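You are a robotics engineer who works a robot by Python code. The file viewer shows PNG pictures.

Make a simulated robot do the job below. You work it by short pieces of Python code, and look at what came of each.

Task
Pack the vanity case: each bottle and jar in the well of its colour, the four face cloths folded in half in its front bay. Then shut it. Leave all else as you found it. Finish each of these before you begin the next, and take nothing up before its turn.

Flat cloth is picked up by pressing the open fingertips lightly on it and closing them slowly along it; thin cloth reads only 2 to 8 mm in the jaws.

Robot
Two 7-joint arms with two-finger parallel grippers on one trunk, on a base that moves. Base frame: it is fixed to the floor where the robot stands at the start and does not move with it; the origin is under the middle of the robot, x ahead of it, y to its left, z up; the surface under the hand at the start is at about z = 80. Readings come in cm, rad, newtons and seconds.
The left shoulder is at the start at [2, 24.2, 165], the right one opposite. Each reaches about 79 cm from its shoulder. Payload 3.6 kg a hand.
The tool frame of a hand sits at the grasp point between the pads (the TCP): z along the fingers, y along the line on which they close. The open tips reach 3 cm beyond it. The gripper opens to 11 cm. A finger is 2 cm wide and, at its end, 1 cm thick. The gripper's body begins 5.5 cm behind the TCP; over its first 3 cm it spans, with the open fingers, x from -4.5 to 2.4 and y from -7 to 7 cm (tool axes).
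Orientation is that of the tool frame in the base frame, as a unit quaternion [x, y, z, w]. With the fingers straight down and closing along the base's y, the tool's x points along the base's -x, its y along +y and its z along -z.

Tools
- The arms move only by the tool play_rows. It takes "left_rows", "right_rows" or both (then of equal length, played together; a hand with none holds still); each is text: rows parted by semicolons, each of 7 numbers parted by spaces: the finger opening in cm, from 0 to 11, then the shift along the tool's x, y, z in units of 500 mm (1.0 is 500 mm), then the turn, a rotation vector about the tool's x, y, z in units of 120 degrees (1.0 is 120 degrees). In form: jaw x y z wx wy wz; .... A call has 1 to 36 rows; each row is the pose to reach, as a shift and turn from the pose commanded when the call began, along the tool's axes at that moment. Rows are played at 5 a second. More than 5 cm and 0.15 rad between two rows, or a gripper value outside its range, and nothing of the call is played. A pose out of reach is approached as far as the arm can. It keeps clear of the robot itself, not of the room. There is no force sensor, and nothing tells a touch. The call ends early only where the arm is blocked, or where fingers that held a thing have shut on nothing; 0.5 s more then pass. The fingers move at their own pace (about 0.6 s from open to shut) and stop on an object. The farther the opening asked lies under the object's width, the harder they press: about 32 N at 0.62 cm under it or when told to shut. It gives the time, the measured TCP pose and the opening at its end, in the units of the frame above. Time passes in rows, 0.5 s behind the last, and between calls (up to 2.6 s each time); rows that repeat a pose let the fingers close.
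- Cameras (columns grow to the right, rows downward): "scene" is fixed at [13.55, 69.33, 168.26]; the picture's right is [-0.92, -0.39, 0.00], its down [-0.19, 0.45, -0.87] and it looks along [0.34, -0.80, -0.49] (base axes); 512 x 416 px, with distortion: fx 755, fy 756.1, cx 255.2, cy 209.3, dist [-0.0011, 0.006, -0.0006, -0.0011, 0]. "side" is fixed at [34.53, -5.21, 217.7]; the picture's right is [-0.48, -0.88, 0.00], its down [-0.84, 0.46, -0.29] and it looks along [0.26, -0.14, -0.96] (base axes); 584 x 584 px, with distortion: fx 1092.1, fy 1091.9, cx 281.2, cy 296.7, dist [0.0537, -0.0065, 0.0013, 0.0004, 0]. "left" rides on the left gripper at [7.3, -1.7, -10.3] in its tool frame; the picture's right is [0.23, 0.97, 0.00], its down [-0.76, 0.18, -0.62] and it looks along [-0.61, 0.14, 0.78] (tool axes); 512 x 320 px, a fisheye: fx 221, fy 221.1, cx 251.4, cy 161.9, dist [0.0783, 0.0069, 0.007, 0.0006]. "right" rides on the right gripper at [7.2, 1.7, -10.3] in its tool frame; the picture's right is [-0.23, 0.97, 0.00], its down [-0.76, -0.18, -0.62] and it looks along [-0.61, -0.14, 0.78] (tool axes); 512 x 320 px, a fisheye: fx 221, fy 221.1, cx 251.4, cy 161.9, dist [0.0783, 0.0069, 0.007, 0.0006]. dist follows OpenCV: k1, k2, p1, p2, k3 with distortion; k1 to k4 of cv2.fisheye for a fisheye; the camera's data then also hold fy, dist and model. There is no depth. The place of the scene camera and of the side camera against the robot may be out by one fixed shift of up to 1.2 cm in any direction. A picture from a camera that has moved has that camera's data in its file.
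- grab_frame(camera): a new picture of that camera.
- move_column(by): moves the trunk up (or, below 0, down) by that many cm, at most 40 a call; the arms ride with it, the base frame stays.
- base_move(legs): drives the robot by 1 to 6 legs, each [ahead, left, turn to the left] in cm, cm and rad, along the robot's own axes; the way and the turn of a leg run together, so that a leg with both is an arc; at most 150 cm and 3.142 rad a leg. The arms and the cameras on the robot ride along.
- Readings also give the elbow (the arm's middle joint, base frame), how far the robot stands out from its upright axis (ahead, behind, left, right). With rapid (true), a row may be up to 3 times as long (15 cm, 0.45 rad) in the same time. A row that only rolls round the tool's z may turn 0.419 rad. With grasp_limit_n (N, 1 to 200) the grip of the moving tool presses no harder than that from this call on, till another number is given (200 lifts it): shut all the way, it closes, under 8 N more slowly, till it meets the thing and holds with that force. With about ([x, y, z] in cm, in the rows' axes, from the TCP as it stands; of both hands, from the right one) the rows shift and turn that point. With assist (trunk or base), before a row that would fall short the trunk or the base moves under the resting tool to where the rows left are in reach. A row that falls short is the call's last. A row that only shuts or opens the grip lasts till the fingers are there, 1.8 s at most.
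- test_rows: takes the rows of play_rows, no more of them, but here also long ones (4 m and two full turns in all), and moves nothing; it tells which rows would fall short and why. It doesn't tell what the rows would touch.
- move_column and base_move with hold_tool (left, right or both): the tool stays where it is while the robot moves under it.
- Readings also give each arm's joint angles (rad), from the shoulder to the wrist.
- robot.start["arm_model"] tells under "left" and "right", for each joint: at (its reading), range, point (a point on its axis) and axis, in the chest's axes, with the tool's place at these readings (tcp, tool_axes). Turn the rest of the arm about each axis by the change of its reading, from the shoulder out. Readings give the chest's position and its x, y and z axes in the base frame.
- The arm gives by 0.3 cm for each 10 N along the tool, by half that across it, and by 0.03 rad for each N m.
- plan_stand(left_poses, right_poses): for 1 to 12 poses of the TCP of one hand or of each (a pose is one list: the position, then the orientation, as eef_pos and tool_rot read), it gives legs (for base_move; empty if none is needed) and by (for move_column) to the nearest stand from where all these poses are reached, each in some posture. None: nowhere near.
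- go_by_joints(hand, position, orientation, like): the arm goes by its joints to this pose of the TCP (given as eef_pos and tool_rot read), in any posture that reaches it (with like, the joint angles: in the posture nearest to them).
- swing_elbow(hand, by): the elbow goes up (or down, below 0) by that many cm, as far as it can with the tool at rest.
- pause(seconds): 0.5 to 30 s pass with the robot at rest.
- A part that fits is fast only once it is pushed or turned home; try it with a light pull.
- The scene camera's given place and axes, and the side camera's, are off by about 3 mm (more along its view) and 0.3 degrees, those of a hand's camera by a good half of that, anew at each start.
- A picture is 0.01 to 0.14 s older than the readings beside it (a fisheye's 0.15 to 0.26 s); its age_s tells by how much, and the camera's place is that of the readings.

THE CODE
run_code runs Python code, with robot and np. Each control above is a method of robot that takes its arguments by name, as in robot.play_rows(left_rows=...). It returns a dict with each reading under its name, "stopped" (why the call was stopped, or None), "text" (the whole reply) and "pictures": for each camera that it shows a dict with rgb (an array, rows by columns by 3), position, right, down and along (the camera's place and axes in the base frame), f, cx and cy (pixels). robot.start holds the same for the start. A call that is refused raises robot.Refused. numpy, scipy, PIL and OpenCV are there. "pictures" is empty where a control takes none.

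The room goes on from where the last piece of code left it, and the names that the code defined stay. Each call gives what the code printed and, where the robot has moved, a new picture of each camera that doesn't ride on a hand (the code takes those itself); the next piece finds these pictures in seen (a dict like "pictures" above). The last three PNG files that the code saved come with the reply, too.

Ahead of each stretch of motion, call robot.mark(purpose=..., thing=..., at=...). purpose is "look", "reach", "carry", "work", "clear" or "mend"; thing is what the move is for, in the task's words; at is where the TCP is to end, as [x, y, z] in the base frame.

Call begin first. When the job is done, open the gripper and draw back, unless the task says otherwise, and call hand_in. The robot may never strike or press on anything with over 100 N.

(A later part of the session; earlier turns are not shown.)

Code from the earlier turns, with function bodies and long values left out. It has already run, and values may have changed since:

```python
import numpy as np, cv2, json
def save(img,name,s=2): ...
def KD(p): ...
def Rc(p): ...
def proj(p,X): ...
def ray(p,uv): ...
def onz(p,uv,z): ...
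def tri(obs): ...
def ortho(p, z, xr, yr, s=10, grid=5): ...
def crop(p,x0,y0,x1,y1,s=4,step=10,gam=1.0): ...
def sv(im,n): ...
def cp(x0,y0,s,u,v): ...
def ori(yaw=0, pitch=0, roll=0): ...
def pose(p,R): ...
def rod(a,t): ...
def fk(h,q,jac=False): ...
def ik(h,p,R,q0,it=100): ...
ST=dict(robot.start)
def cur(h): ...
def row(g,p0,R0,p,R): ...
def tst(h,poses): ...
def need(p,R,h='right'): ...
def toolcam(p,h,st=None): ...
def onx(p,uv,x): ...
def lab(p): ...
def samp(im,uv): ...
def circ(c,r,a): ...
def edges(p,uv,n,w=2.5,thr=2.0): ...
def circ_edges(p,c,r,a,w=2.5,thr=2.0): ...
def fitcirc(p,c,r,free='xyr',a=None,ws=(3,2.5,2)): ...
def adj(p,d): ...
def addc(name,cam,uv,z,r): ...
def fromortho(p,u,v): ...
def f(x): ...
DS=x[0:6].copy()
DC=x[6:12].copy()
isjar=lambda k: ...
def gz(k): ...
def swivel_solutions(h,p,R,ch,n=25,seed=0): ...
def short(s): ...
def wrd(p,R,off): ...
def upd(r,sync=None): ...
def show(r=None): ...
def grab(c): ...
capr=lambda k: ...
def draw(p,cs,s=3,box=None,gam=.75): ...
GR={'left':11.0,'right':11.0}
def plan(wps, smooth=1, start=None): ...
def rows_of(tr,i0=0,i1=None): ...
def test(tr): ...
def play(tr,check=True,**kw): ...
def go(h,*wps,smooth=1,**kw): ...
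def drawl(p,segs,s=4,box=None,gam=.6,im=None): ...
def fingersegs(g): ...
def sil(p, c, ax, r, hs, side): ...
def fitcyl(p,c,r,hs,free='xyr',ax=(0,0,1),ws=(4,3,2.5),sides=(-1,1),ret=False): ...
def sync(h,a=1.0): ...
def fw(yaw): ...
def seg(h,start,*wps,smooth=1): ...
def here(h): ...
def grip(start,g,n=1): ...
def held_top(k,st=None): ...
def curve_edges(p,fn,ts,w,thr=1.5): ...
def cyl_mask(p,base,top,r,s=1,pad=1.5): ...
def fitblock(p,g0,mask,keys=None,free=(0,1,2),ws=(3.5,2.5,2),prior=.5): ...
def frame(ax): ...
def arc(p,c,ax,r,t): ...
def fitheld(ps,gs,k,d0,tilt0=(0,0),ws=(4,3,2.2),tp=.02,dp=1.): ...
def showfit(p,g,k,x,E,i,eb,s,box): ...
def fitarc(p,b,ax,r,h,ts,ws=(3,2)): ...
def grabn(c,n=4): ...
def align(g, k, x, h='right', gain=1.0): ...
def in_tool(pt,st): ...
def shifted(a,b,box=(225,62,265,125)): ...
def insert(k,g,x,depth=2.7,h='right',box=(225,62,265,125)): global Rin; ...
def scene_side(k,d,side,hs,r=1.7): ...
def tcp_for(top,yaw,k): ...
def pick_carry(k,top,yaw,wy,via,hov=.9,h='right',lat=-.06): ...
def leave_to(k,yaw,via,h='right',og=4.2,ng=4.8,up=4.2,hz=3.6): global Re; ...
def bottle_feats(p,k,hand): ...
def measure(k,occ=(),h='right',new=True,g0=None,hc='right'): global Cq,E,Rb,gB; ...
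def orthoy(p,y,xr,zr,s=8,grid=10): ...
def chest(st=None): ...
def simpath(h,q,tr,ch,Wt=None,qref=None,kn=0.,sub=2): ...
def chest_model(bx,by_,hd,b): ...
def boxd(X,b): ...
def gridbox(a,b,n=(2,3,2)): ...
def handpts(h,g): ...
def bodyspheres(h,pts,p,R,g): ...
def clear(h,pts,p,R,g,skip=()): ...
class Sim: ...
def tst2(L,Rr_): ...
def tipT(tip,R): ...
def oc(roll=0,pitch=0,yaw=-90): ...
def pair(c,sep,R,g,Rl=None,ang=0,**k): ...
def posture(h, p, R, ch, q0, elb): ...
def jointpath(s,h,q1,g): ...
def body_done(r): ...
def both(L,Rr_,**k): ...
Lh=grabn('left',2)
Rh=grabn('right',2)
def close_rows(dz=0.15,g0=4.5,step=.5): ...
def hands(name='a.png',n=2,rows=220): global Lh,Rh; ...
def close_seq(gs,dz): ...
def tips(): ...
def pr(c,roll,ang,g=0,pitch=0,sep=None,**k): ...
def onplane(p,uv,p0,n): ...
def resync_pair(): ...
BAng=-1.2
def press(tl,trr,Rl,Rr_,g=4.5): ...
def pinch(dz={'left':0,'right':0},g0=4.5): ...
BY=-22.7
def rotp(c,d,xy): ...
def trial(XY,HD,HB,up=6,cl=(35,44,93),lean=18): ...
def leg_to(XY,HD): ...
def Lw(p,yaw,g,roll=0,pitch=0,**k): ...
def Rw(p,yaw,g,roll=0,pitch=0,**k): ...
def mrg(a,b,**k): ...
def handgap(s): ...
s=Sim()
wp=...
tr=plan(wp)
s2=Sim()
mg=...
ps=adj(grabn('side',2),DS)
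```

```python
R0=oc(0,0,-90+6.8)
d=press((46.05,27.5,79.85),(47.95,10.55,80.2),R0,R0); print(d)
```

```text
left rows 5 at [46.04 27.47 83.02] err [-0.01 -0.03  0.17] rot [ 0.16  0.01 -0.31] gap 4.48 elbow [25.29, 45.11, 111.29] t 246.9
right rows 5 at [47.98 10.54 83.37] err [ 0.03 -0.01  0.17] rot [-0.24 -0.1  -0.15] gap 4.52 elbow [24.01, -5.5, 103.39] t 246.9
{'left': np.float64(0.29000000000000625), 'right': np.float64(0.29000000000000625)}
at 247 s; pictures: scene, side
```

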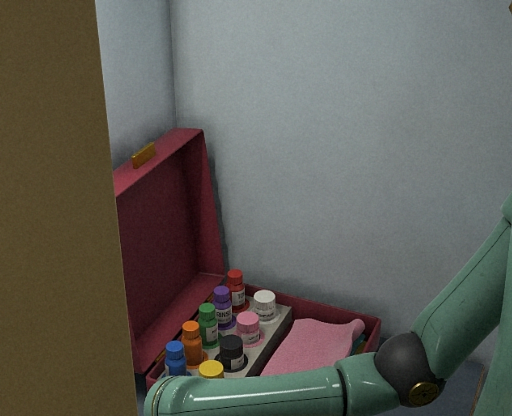

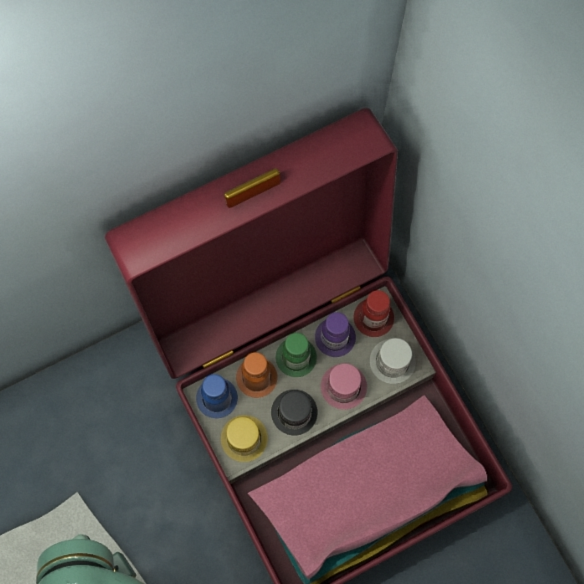

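```python
robot.mark(purpose='work',thing='white face cloth: pinch its midline to fold it',at=[47.0,19.0,83.0])
pinch({h:max(0,.25-d[h]) for h in d})
hands(); print(tips())
sv(np.hstack([ortho(Lh,80.25,(28,66),(0,38),s=16),ortho(Rh,80.5,(28,66),(0,38),s=16)]),'b.png')
```

```text
time_s: 249.3
left_eef_pos: [46.08, 27.44, 83.12]
left_tool_rot: [0.665, 0.747, -0.002, 0.001]
left_finger_gap: 2.13
left_joint angles: [0.983, 0.377, -1.433, 1.269, 1.466, -1.531, -0.213]
left_elbow: [25.2, 45.3, 111.27]
right_eef_pos: [48.11, 10.57, 83.42]
right_tool_rot: [0.665, 0.747, -0.001, 0.002]
right_finger_gap: 2.13
right_joint angles: [0.538, -0.187, -0.422, 1.127, 0.689, -1.995, 2.707]
right_elbow: [24.1, -5.5, 103.42]
left joints allow a turn about the tool's z of: [2.793, -3.142]
right joints allow a turn about the tool's z of: [0.175, -5.934]
trunk travel left (down, up): [-40.8, 35.5]
robot x, y, heading: [1.14, 8.58, 0.134]
stands out: [53.0, 30.0, 40.0, 30.0]
chest position: [3.78, 9.15, 129.71]
chest axes: [[0.9888, 0.1329, -0.0685], [-0.1333, 0.9911, 0.0], [0.0678, 0.0091, 0.9977]]
stopped in row 4 (left hand): the held thing left the tool; the commanded pose is now the measured one
left rows 4 at [46.16 27.45 83.04] err [ 0.11 -0.05  0.21] rot [-0.49 -0.03 -0.15] gap 0.87 elbow [25.21, 45.19, 111.3] t 255.1
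right rows 4 at [48.05 10.56 83.37] err [0.1  0.01 0.19] rot [ 0.16  0.01 -0.07] gap 0.42 elbow [23.98, -5.52, 103.3] t 255.1
[array([46.05, 27.5 , 79.83]), array([47.95, 10.55, 80.18])]
at 255 s; pictures: scene, side, a.png, b.png
```

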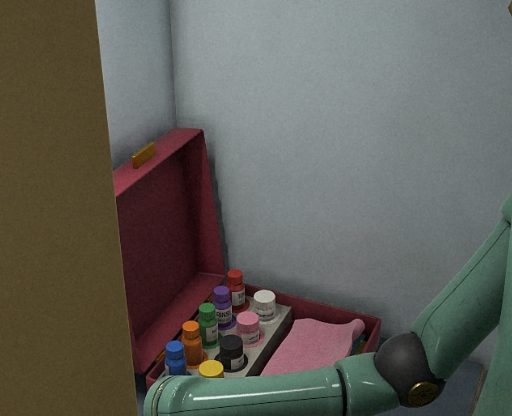

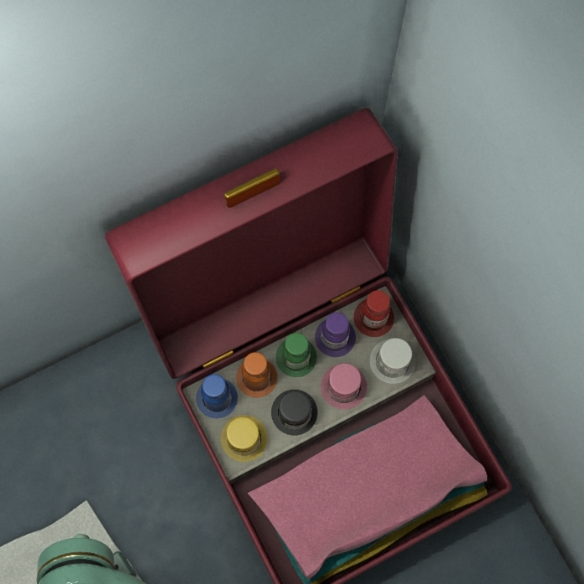

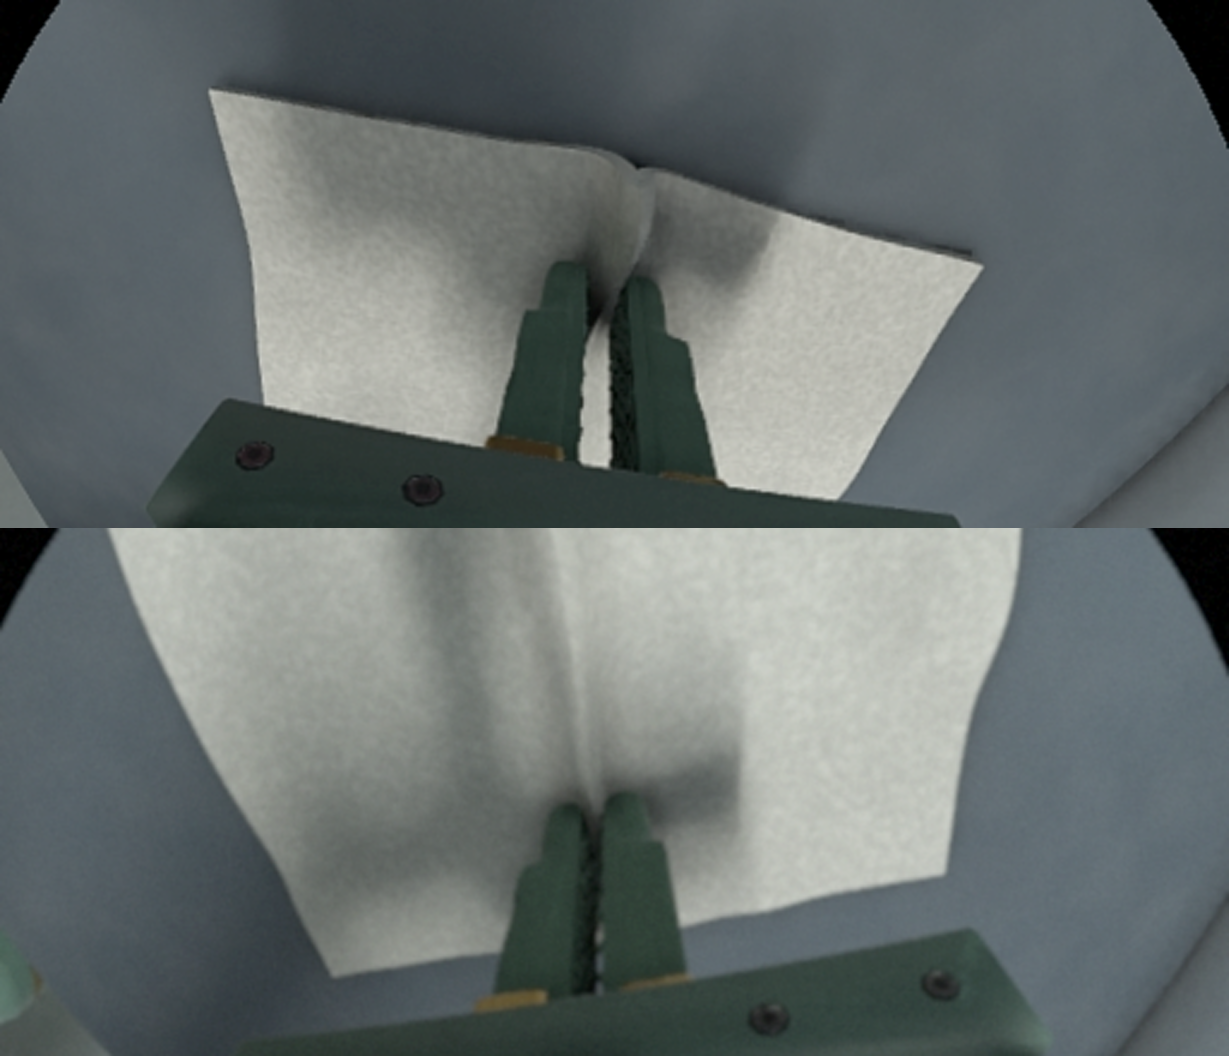

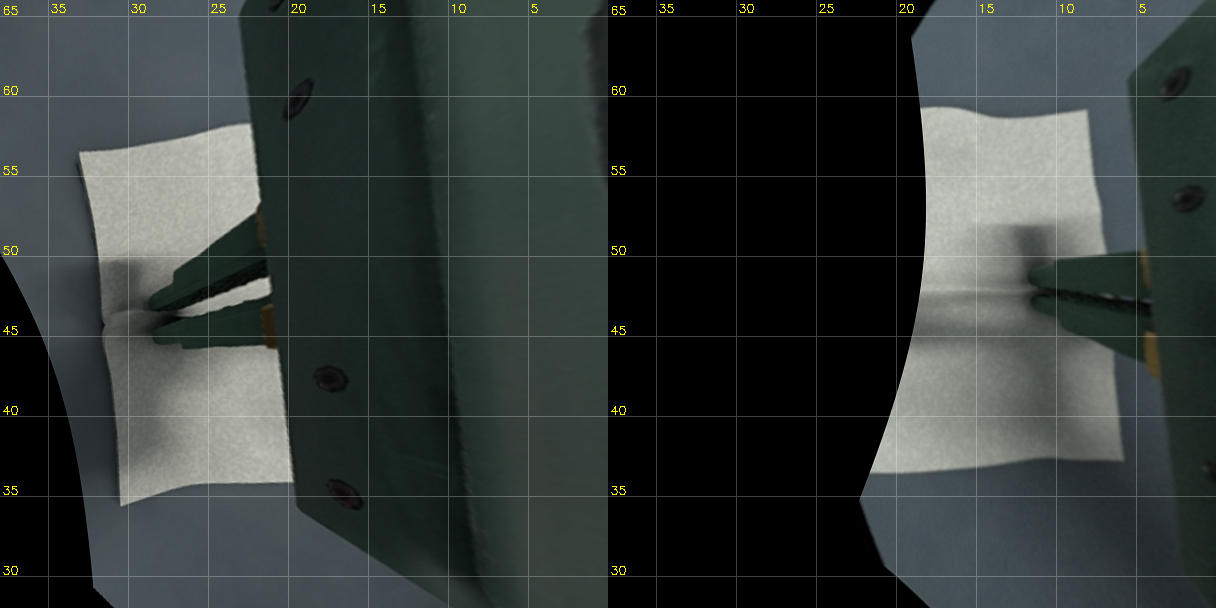

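```python
tl,trr=tips(); SEP=float(np.linalg.norm((tl-trr)[:2])); print(SEP,GR)
s=Sim()
tr=s.rows([pr((47.0,19.03,81.5),0,6.5,v=0.9),pr((47.0,18.3,86.5),5,7,v=1.6),pr((47.6,14.5,91.5),14,9,v=2),pr((48.5,9.3,94.0),19,12,v=2)]); s.rep('lift',5); print(test(tr))
def elbmax(s,h='left'):
    hd=np.radians(s.hd); ch=s.ch()
    p,R=s.t[h][0],s.t[h][1]
    return ch
print(elbmax(s))
s.body(b=29.5); s.rep('up',5); s.body(hd=-27); s.rep('piv',4)
s.rows([pr((48.5,BY,99),17,BAng,v=2),pr((48.5,BY,95),17,BAng,v=2)]); s.rep('over')
s.rows([pr((44.8,BY,91),12,BAng,v=1.7),pr((38.75,BY,86),14,BAng,v=1.0)]); s.rep('lay')
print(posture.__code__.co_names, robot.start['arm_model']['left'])
```

```text
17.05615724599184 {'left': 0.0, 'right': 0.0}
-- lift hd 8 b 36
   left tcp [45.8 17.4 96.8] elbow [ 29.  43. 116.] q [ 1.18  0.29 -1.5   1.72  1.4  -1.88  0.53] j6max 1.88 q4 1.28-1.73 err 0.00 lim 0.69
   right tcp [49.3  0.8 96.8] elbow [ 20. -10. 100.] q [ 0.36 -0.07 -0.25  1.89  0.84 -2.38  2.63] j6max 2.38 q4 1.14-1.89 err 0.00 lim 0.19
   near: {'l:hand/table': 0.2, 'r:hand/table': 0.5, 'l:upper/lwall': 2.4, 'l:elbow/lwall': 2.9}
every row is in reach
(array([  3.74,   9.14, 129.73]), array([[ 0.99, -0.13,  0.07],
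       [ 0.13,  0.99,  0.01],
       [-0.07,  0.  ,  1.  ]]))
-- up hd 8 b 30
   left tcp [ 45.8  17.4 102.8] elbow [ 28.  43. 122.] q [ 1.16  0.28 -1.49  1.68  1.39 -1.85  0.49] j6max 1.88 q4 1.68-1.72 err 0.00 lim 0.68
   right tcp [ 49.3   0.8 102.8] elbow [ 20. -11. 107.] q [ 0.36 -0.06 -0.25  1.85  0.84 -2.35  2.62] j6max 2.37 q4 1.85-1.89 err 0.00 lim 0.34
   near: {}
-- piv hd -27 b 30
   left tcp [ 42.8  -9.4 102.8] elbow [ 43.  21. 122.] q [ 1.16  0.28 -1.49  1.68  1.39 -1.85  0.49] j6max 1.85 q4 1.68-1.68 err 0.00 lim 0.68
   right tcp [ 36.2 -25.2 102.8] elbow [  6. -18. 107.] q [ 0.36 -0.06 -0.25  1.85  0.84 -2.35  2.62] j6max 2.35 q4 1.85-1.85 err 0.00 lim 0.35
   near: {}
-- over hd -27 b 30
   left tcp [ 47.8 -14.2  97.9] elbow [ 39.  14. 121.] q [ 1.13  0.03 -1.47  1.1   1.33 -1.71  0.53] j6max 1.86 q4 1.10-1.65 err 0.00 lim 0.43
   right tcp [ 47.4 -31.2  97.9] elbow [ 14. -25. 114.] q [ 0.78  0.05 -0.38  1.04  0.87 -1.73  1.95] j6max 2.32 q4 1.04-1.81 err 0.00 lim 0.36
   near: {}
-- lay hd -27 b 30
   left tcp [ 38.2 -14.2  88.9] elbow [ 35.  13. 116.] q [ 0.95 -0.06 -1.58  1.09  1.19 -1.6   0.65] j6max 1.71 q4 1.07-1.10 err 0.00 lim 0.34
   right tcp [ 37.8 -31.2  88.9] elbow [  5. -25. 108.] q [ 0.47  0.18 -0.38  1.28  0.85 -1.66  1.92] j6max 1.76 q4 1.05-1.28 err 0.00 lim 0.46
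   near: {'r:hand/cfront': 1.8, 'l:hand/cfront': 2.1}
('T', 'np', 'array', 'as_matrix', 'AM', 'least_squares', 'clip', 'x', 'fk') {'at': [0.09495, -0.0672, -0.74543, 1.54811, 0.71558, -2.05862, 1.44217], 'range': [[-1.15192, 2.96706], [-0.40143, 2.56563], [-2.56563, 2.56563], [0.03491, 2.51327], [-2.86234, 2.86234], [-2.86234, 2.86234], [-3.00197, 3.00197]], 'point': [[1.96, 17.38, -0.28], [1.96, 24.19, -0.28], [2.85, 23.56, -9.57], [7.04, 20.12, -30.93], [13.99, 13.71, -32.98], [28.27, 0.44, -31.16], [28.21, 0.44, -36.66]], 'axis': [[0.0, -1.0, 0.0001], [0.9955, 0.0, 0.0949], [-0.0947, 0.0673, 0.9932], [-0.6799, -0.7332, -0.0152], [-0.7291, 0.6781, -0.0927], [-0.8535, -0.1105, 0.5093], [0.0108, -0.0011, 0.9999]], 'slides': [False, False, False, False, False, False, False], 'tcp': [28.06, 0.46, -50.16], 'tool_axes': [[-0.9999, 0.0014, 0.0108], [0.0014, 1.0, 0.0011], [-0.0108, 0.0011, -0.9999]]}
at 255 s; pictures: scene, side
```

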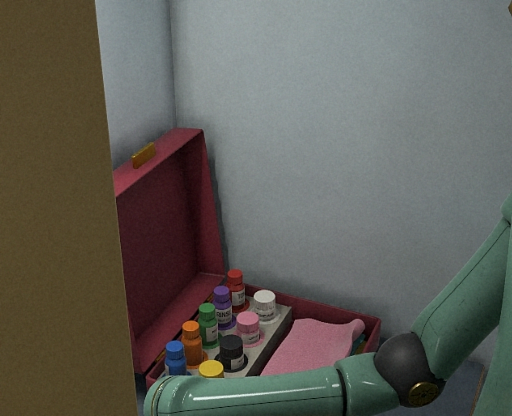

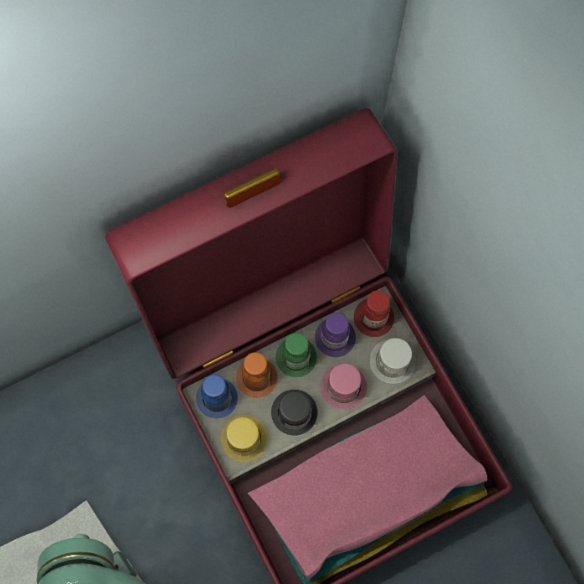

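```python
s=Sim()
tr=s.rows([pr((47.0,19.03,81.5),0,6.6,v=0.9),pr((47.0,18.0,86.5),5,8,v=1.6),pr((47.7,14.0,91.5),14,12,v=2),pr((48.8,9.0,94.0),19,16,v=2)]); s.rep('lift',5)
robot.mark(purpose='carry',thing='white face cloth, hanging folded in half, to the front bay',at=[47.6,-22.7,99.5])
r=play(tr)
if min(ST['left_finger_gap'],ST['right_finger_gap'])>0.25:
    r=robot.move_column(by=6.3); body_done(r)
hands(); print(tips())
s=Sim(); s.body(hd=-27); s.rep('piv',4)
```

```text
-- lift hd 8 b 36
   left tcp [45.5 16.9 96.8] elbow [ 29.  42. 116.] q [ 1.19  0.26 -1.51  1.71  1.42 -1.92  0.63] j6max 1.92 q4 1.28-1.73 err 0.00 lim 0.66
   right tcp [50.2  0.5 96.8] elbow [ 21. -11. 101.] q [ 0.39 -0.04 -0.24  1.86  0.89 -2.35  2.56] j6max 2.36 q4 1.14-1.86 err 0.00 lim 0.19
   near: {'l:hand/table': 0.3, 'r:hand/table': 0.5, 'l:upper/lwall': 2.6, 'l:elbow/lwall': 3.1}
left rows 13 at [45.54 16.95 96.75] err [ 0.03  0.02 -0.09] rot [-0.1   0.18 -0.28] gap 0.42 elbow [29.3, 42.28, 115.7] t 258.3
right rows 13 at [50.26  0.56 96.72] err [ 0.05  0.03 -0.12] rot [-0.08  0.43 -0.11] gap 0.42 elbow [21.29, -11.7, 100.62] t 258.3
body: hd 7.7 b 29.2 chest [  2.81   9.   136.01] xy [1.14, 8.58, 0.134] L [45.52, 16.97, 102.89] [28.81, 42.01, 123.21] 0.42 R [50.27, 0.51, 102.9] [21.09, -12.41, 107.31] 0.42 None []
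[array([ 46.47,  17.24, 100.06]), array([ 51.2 ,   0.78, 100.06])]
-- piv hd -27 b 29
   left tcp [ 42.3  -9.6 102.9] elbow [ 43.  21. 123.] q [ 1.2   0.26 -1.55  1.67  1.42 -1.85  0.6 ] j6max 1.85 q4 1.67-1.67 err 0.00 lim 0.66
   right tcp [ 36.9 -25.8 102.9] elbow [  6. -20. 107.] q [ 0.39  0.   -0.28  1.82  0.91 -2.31  2.58] j6max 2.31 q4 1.82-1.82 err 0.00 lim 0.41
   near: {}
at 260 s; pictures: scene, side, a.png
```

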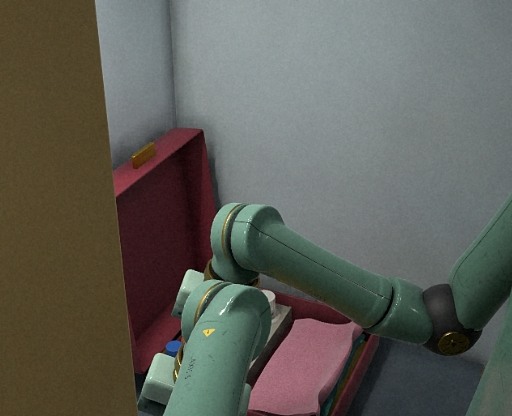

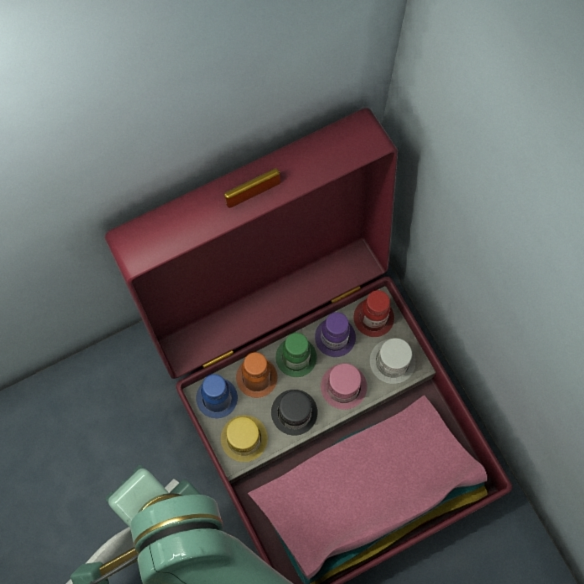

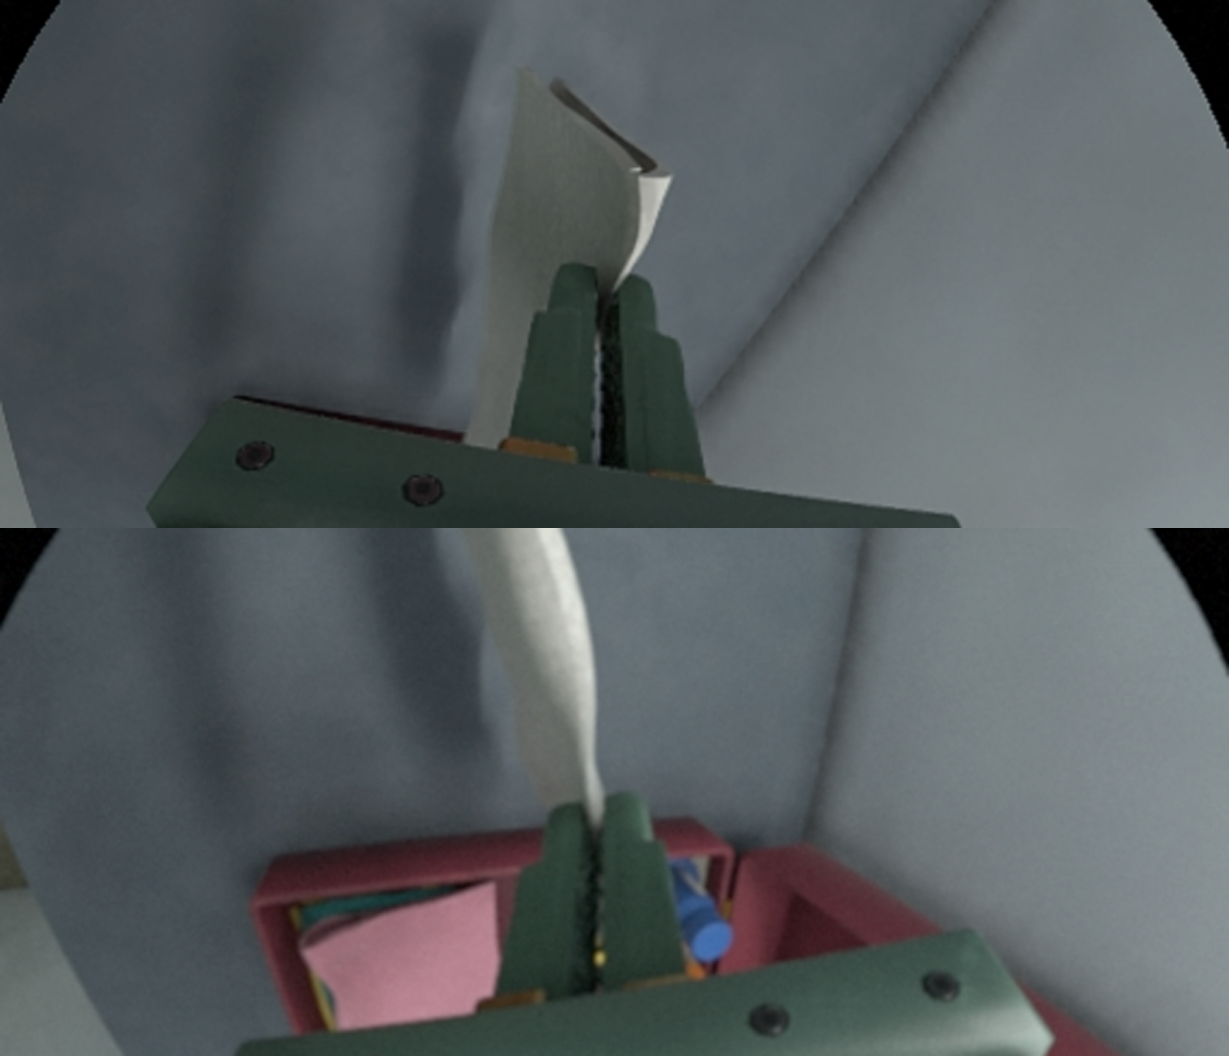

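```python
ps=adj(grabn('side',4),DS); pc=adj(grabn('scene',4),DC)
sv(crop(ps,235,385,515,584,s=4),'a.png'); sv(crop(pc,235,300,395,416,s=7),'b.png')
```

```text
at 261 s; pictures: a.png, b.png
```

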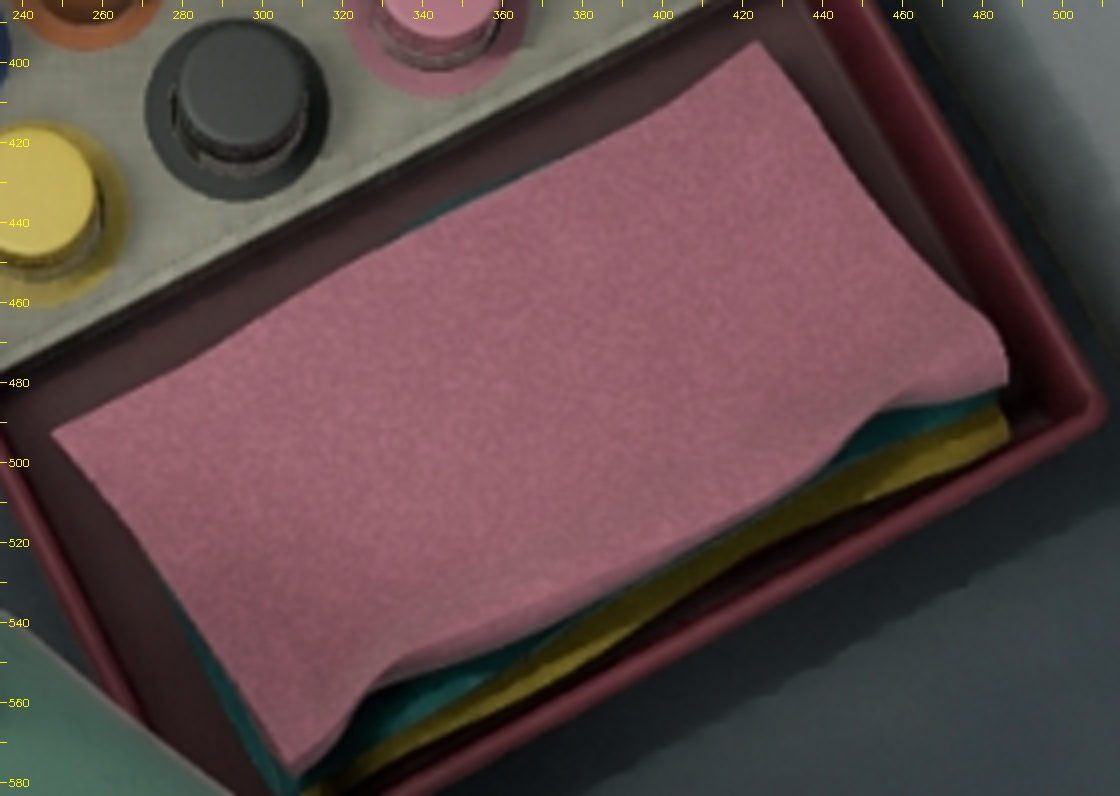

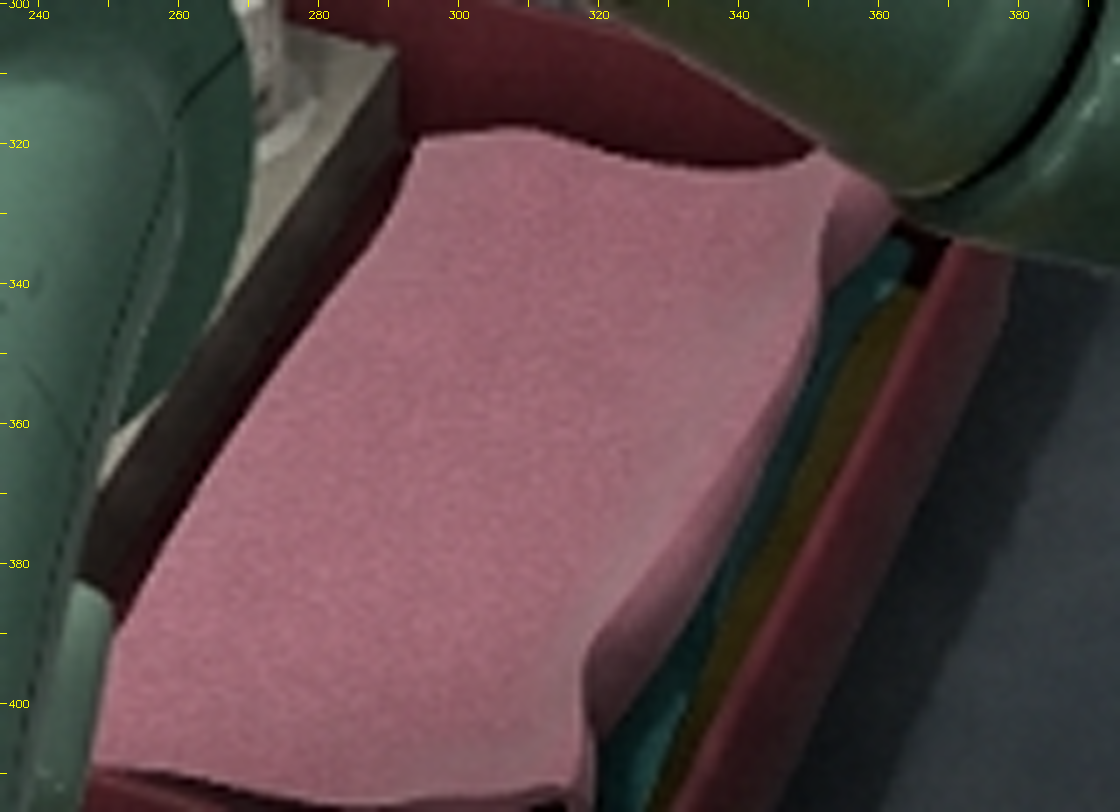

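```python
def T2(a,b):
    try: return tri([(ps,a),(pc,b)])
    except Exception as e: return repr(e)
print('hem R',T2((423.5,395),(294.5,319.5)))
print('hem L',T2((247,492.5),(247.5,409)))
print('fold R top',T2((481,466),(352.5,321)))
print('fold R front',T2((486,480),(362.5,329.5)))
print('fold L',T2((307,574),(316,411)))
print('fold Lpinch',T2((331,551),(318,394)))
print('fold Rpinch',T2((458,481),(352,335)))
print('teal R',T2((484,481),(364,335)),'yellow R',T2((487,494),(366,342)))
```

```text
hem R (array([ 49.55, -34.68,  83.02]), [[-0.2, -0.2], [0.3, 0.0]])
hem L (array([48.83, -9.82, 83.71]), [[4.0, 3.9], [-4.2, -0.5]])
fold R top (array([ 38.78, -35.71,  85.19]), [[-1.8, -1.8], [1.7, 0.1]])
fold R front (array([ 36.98, -35.67,  83.89]), [[-1.0, -1.0], [1.0, 0.1]])
fold L (array([ 37.56, -11.21,  86.21]), [[0.2, 0.2], [-0.2, -0.0]])
fold Lpinch (array([ 38.49, -14.94,  86.04]), [[0.1, 0.1], [-0.1, 0.0]])
fold Rpinch (array([ 38.26, -32.55,  84.58]), [[0.4, 0.4], [-0.3, -0.0]])
teal R (array([ 36.83, -35.72,  82.68]), [[0.1, 0.1], [-0.1, 0.0]]) yellow R (array([ 35.79, -35.29,  81.72]), [[-2.7, -2.6], [2.6, 0.2]])
at 261 s; pictures: none, as the robot has not moved
```

```python
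r=robot.base_move(legs=[[0,0,float(np.radians(-27.5-7.7))]]); body_done(r)
tl,trr=tips(); print(tl,trr,np.linalg.norm(tl-trr))
s=Sim()
tr=s.rows([pr((46.5,BY+0.6,100.0),18,BAng-3,v=2.0),pr((48.5,BY,98.3),17,BAng,v=1.4),pr((48.5,BY,96.6),17,BAng,v=1.2),pr((48.5,BY,96.6),17,BAng,n=1)]); s.rep('over',4)
r=play(tr)
hands(); print(tips())
```

```text
body: hd -27.9 b 29.2 chest [  2.6    8.11 136.  ] xy [1.16, 8.62, -0.491] L [42.0, -10.29, 103.07] [43.09, 19.9, 123.2] 0.42 R [36.27, -26.4, 102.96] [5.09, -20.01, 107.3] 0.42 None []
[ 42.92 -10.62 100.23] [ 37.2  -26.72 100.12] 17.08336187859979
-- over hd -28 b 29
   left tcp [ 47.8 -14.2  99.5] elbow [ 40.  14. 123.] q [ 1.18  0.06 -1.51  1.16  1.39 -1.73  0.58] j6max 1.85 q4 1.16-1.64 err 0.00 lim 0.47
   right tcp [ 47.4 -31.2  99.5] elbow [ 14. -26. 115.] q [ 0.8   0.05 -0.4   1.06  0.9  -1.76  1.98] j6max 2.28 q4 1.06-1.78 err 0.00 lim 0.42
   near: {'r:wrist/rwall': 3.7}
left rows 11 at [ 47.85 -14.11  99.48] err [0.05 0.05 0.01] rot [-0.05 -0.   -0.12] gap 0.42 elbow [40.4, 14.5, 122.48] t 266.7
right rows 11 at [ 47.39 -31.12  99.57] err [-0.05  0.09  0.1 ] rot [0.26 0.   0.01] gap 0.42 elbow [13.59, -25.2, 114.82] t 266.7
[array([ 48.68, -14.17,  96.6 ]), array([ 48.32, -31.23,  96.6 ])]
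at 267 s; pictures: scene, side, a.png
```

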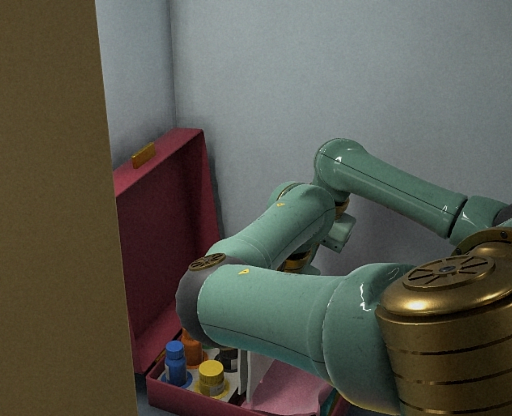

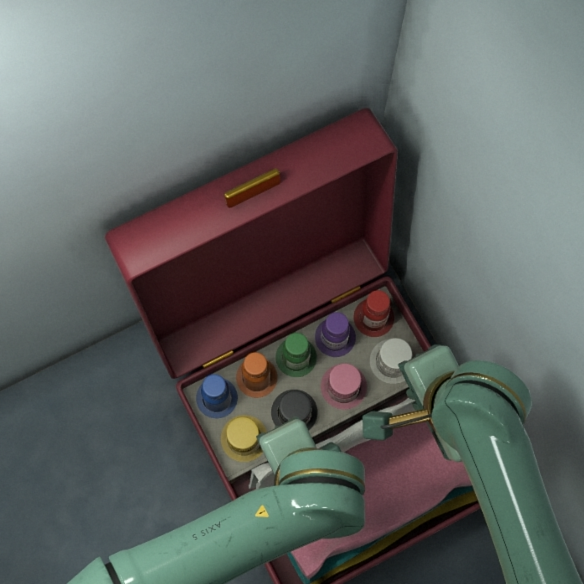

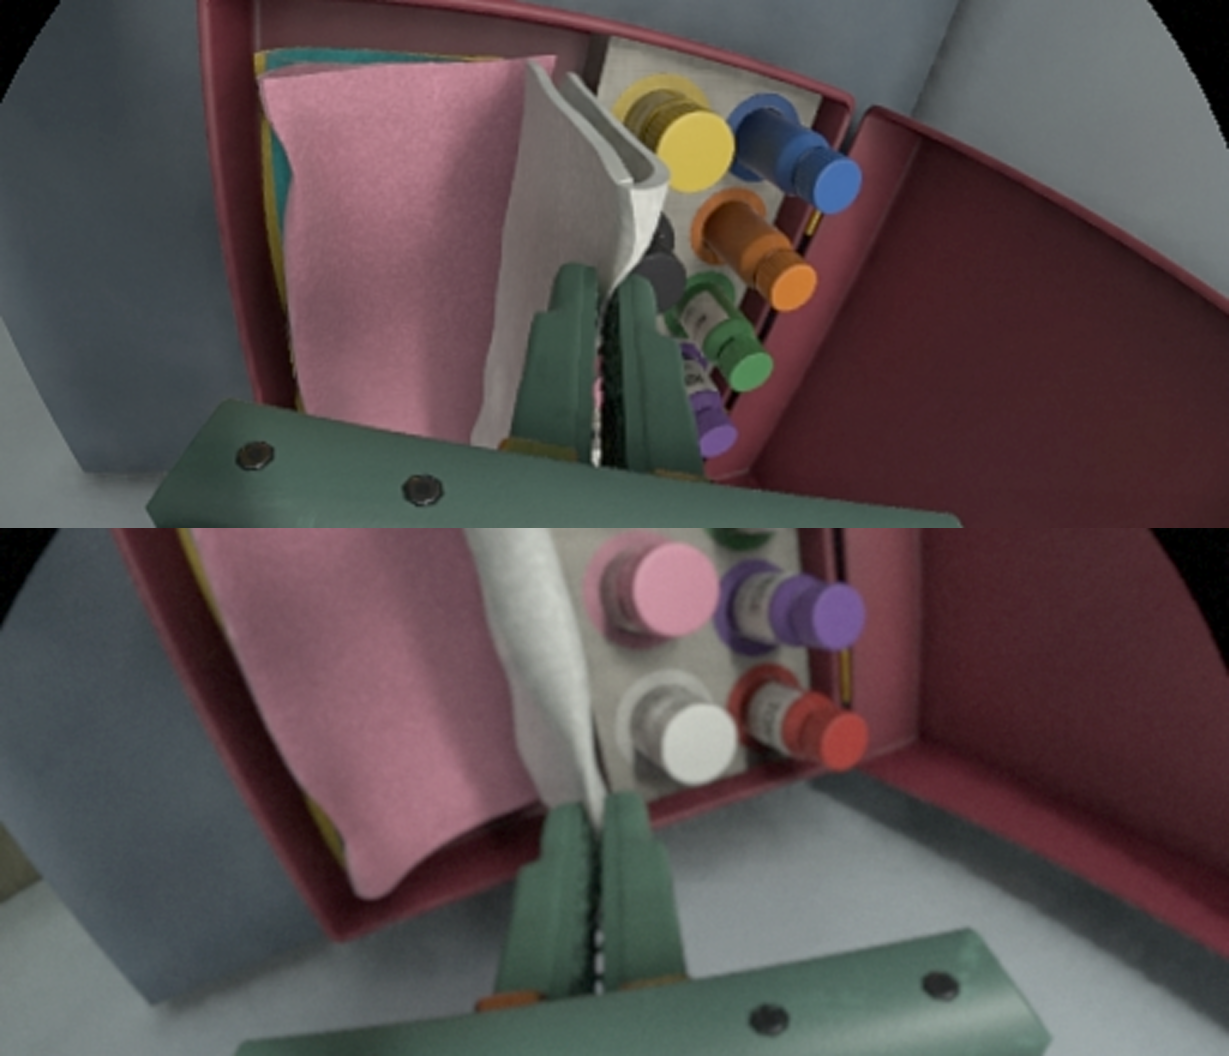

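```python
s=Sim()
wp=[pr((48.4,BY,94.3),17,BAng,v=1.3),pr((44.6,BY,90.3),17,BAng,v=1.7),pr((41.4,BY,87.0),19,BAng,v=1.5),pr((38.9,BY,84.9),21,BAng,v=1.0),pr((38.9,BY,84.9),21,BAng,n=1)]
tr=s.rows(wp); s.rep('lay')
s.rows([pr((39.5,BY,84.9),20,-1.6,g=1.9,n=2),pr((39.5,BY,85.0),20,-1.6,g=1.9,n=1),pr((39.0,BY,89),18,-1.6,g=2,v=1.6)],smooth=0); s.rep('rel')
robot.mark(purpose='carry',thing='white face cloth, laid folded in the front bay',at=[37.8,-22.7,87.7])
r=play(tr); hands()
```

```text
-- lay hd -28 b 29
   left tcp [ 38.  -14.2  87.7] elbow [ 34.  13. 116.] q [ 0.95 -0.08 -1.69  1.08  1.08 -1.58  0.77] j6max 1.72 q4 1.08-1.15 err 0.00 lim 0.32
   right tcp [ 37.6 -31.2  87.7] elbow [  3. -25. 108.] q [ 0.41  0.21 -0.41  1.3   0.8  -1.44  1.83] j6max 1.75 q4 1.02-1.30 err 0.00 lim 0.44
   near: {'r:hand/cfront': 1.0, 'l:hand/cfront': 1.2}
-- rel hd -28 b 29
   left tcp [ 38.3 -14.1  91.9] elbow [ 37.  14. 118.] q [ 1.01 -0.02 -1.62  1.22  1.22 -1.7   0.79] j6max 1.70 q4 1.06-1.22 err 0.00 lim 0.33
   right tcp [ 37.8 -31.2  91.9] elbow [  4. -26. 108.] q [ 0.44  0.2  -0.38  1.4   0.88 -1.68  1.95] j6max 1.68 q4 1.27-1.40 err 0.00 lim 0.60
   near: {'r:hand/cfront': 0.6, 'l:hand/cfront': 0.9}
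left rows 14 at [ 38.  -14.1  87.7] err [-0.    0.05 -0.  ] rot [ 0.08  0.13 -0.1 ] gap 0.42 elbow [34.21, 12.71, 116.13] t 270.3
right rows 14 at [ 37.59 -31.16  87.81] err [-0.06  0.04  0.11] rot [ 0.    0.4  -0.12] gap 0.42 elbow [2.51, -25.51, 108.09] t 270.3
at 270 s; pictures: scene, side, a.png
```

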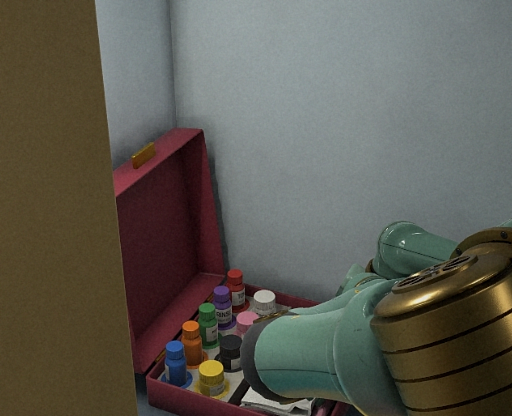

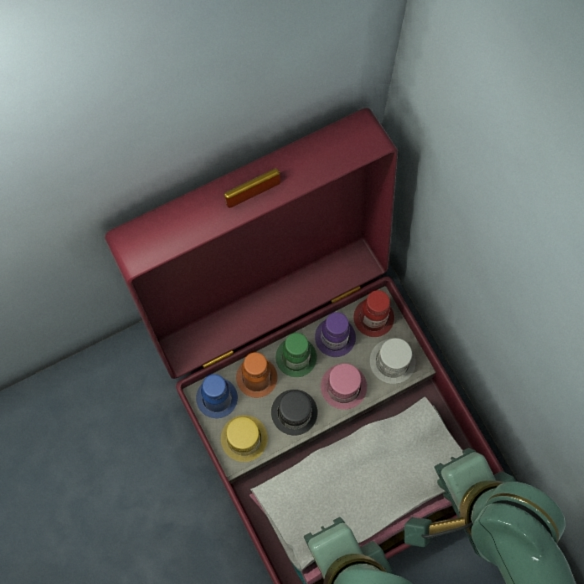

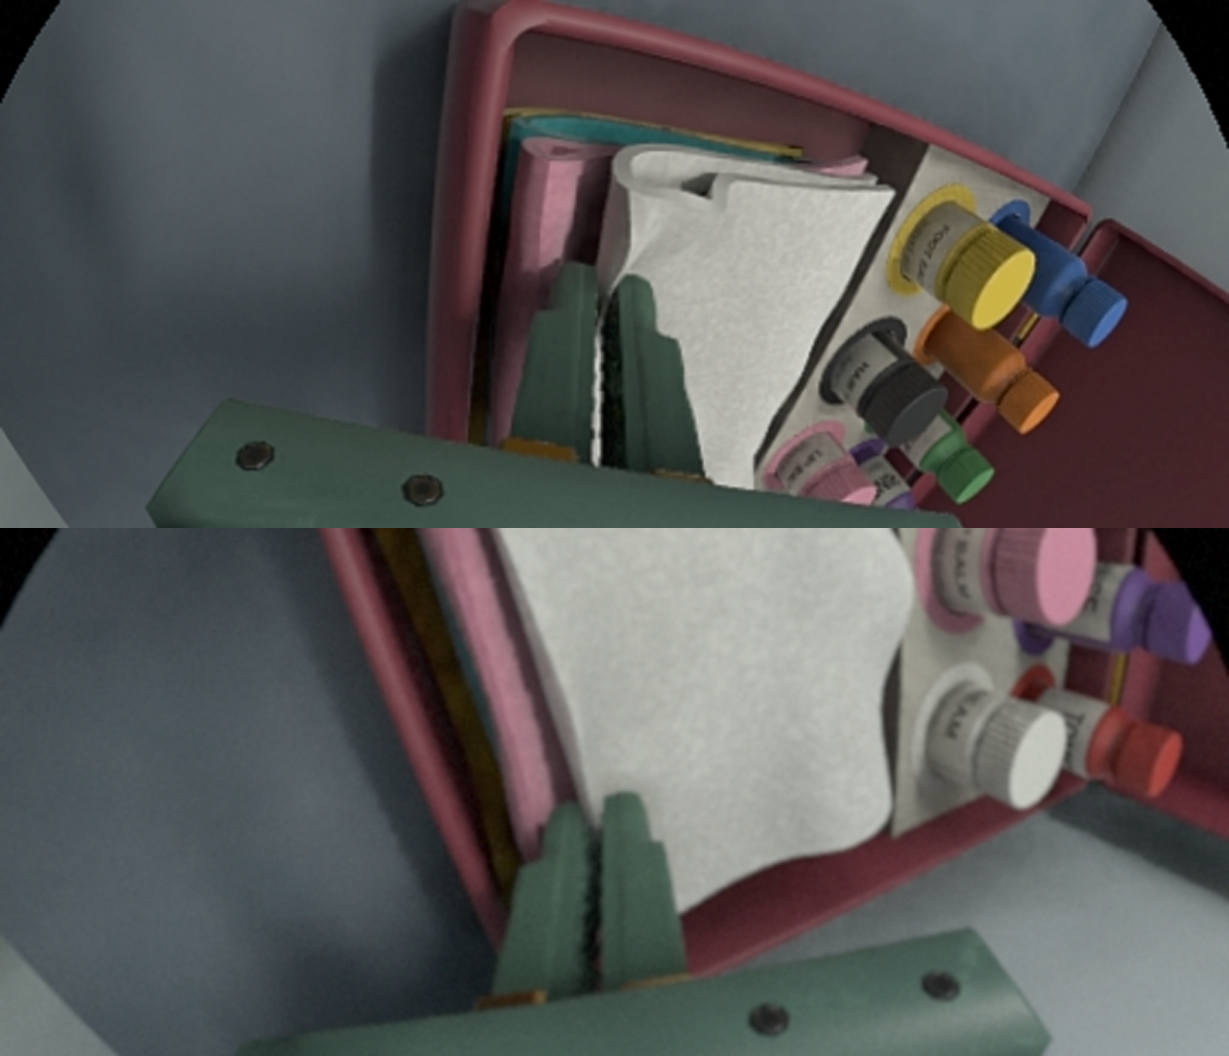

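```python
s=Sim()
tr=s.rows([pr((39.4,BY,84.95),20.5,-1.6,g=1.9,n=2),pr((39.4,BY,85.05),20.5,-1.6,g=1.9,n=1),pr((38.5,BY,89),19,-1.6,g=2,v=1.5),pr((38.5,BY+0.5,99.5),17,-1,g=4.5,v=3)],smooth=0); s.rep('rel')
robot.mark(purpose='clear',thing='white face cloth',at=[37.6,-22.2,102.4])
r=play(tr); hands()
```

```text
-- rel hd -28 b 29
   left tcp [ 37.8 -13.7 102.4] elbow [ 40.  14. 122.] q [ 1.15  0.05 -1.51  1.51  1.52 -2.05  1.02] j6max 2.05 q4 1.07-1.51 err 0.00 lim 0.33
   right tcp [ 37.5 -30.7 102.4] elbow [  5. -26. 110.] q [ 0.52  0.19 -0.31  1.66  1.15 -2.19  2.24] j6max 2.19 q4 1.28-1.66 err 0.00 lim 0.59
   near: {'r:hand/cfront': 0.6, 'l:hand/cfront': 0.8}
left rows 10 at [ 37.72 -13.64 102.39] err [-0.05  0.02  0.02] rot [-0.17 -0.07 -0.09] gap 4.52 elbow [39.92, 14.39, 121.89] t 273.0
right rows 10 at [ 37.36 -30.7  102.39] err [-0.11  0.01  0.02] rot [ 0.05 -0.31  0.11] gap 4.48 elbow [5.11, -26.29, 109.5] t 273.0
at 273 s; pictures: scene, side, a.png
```

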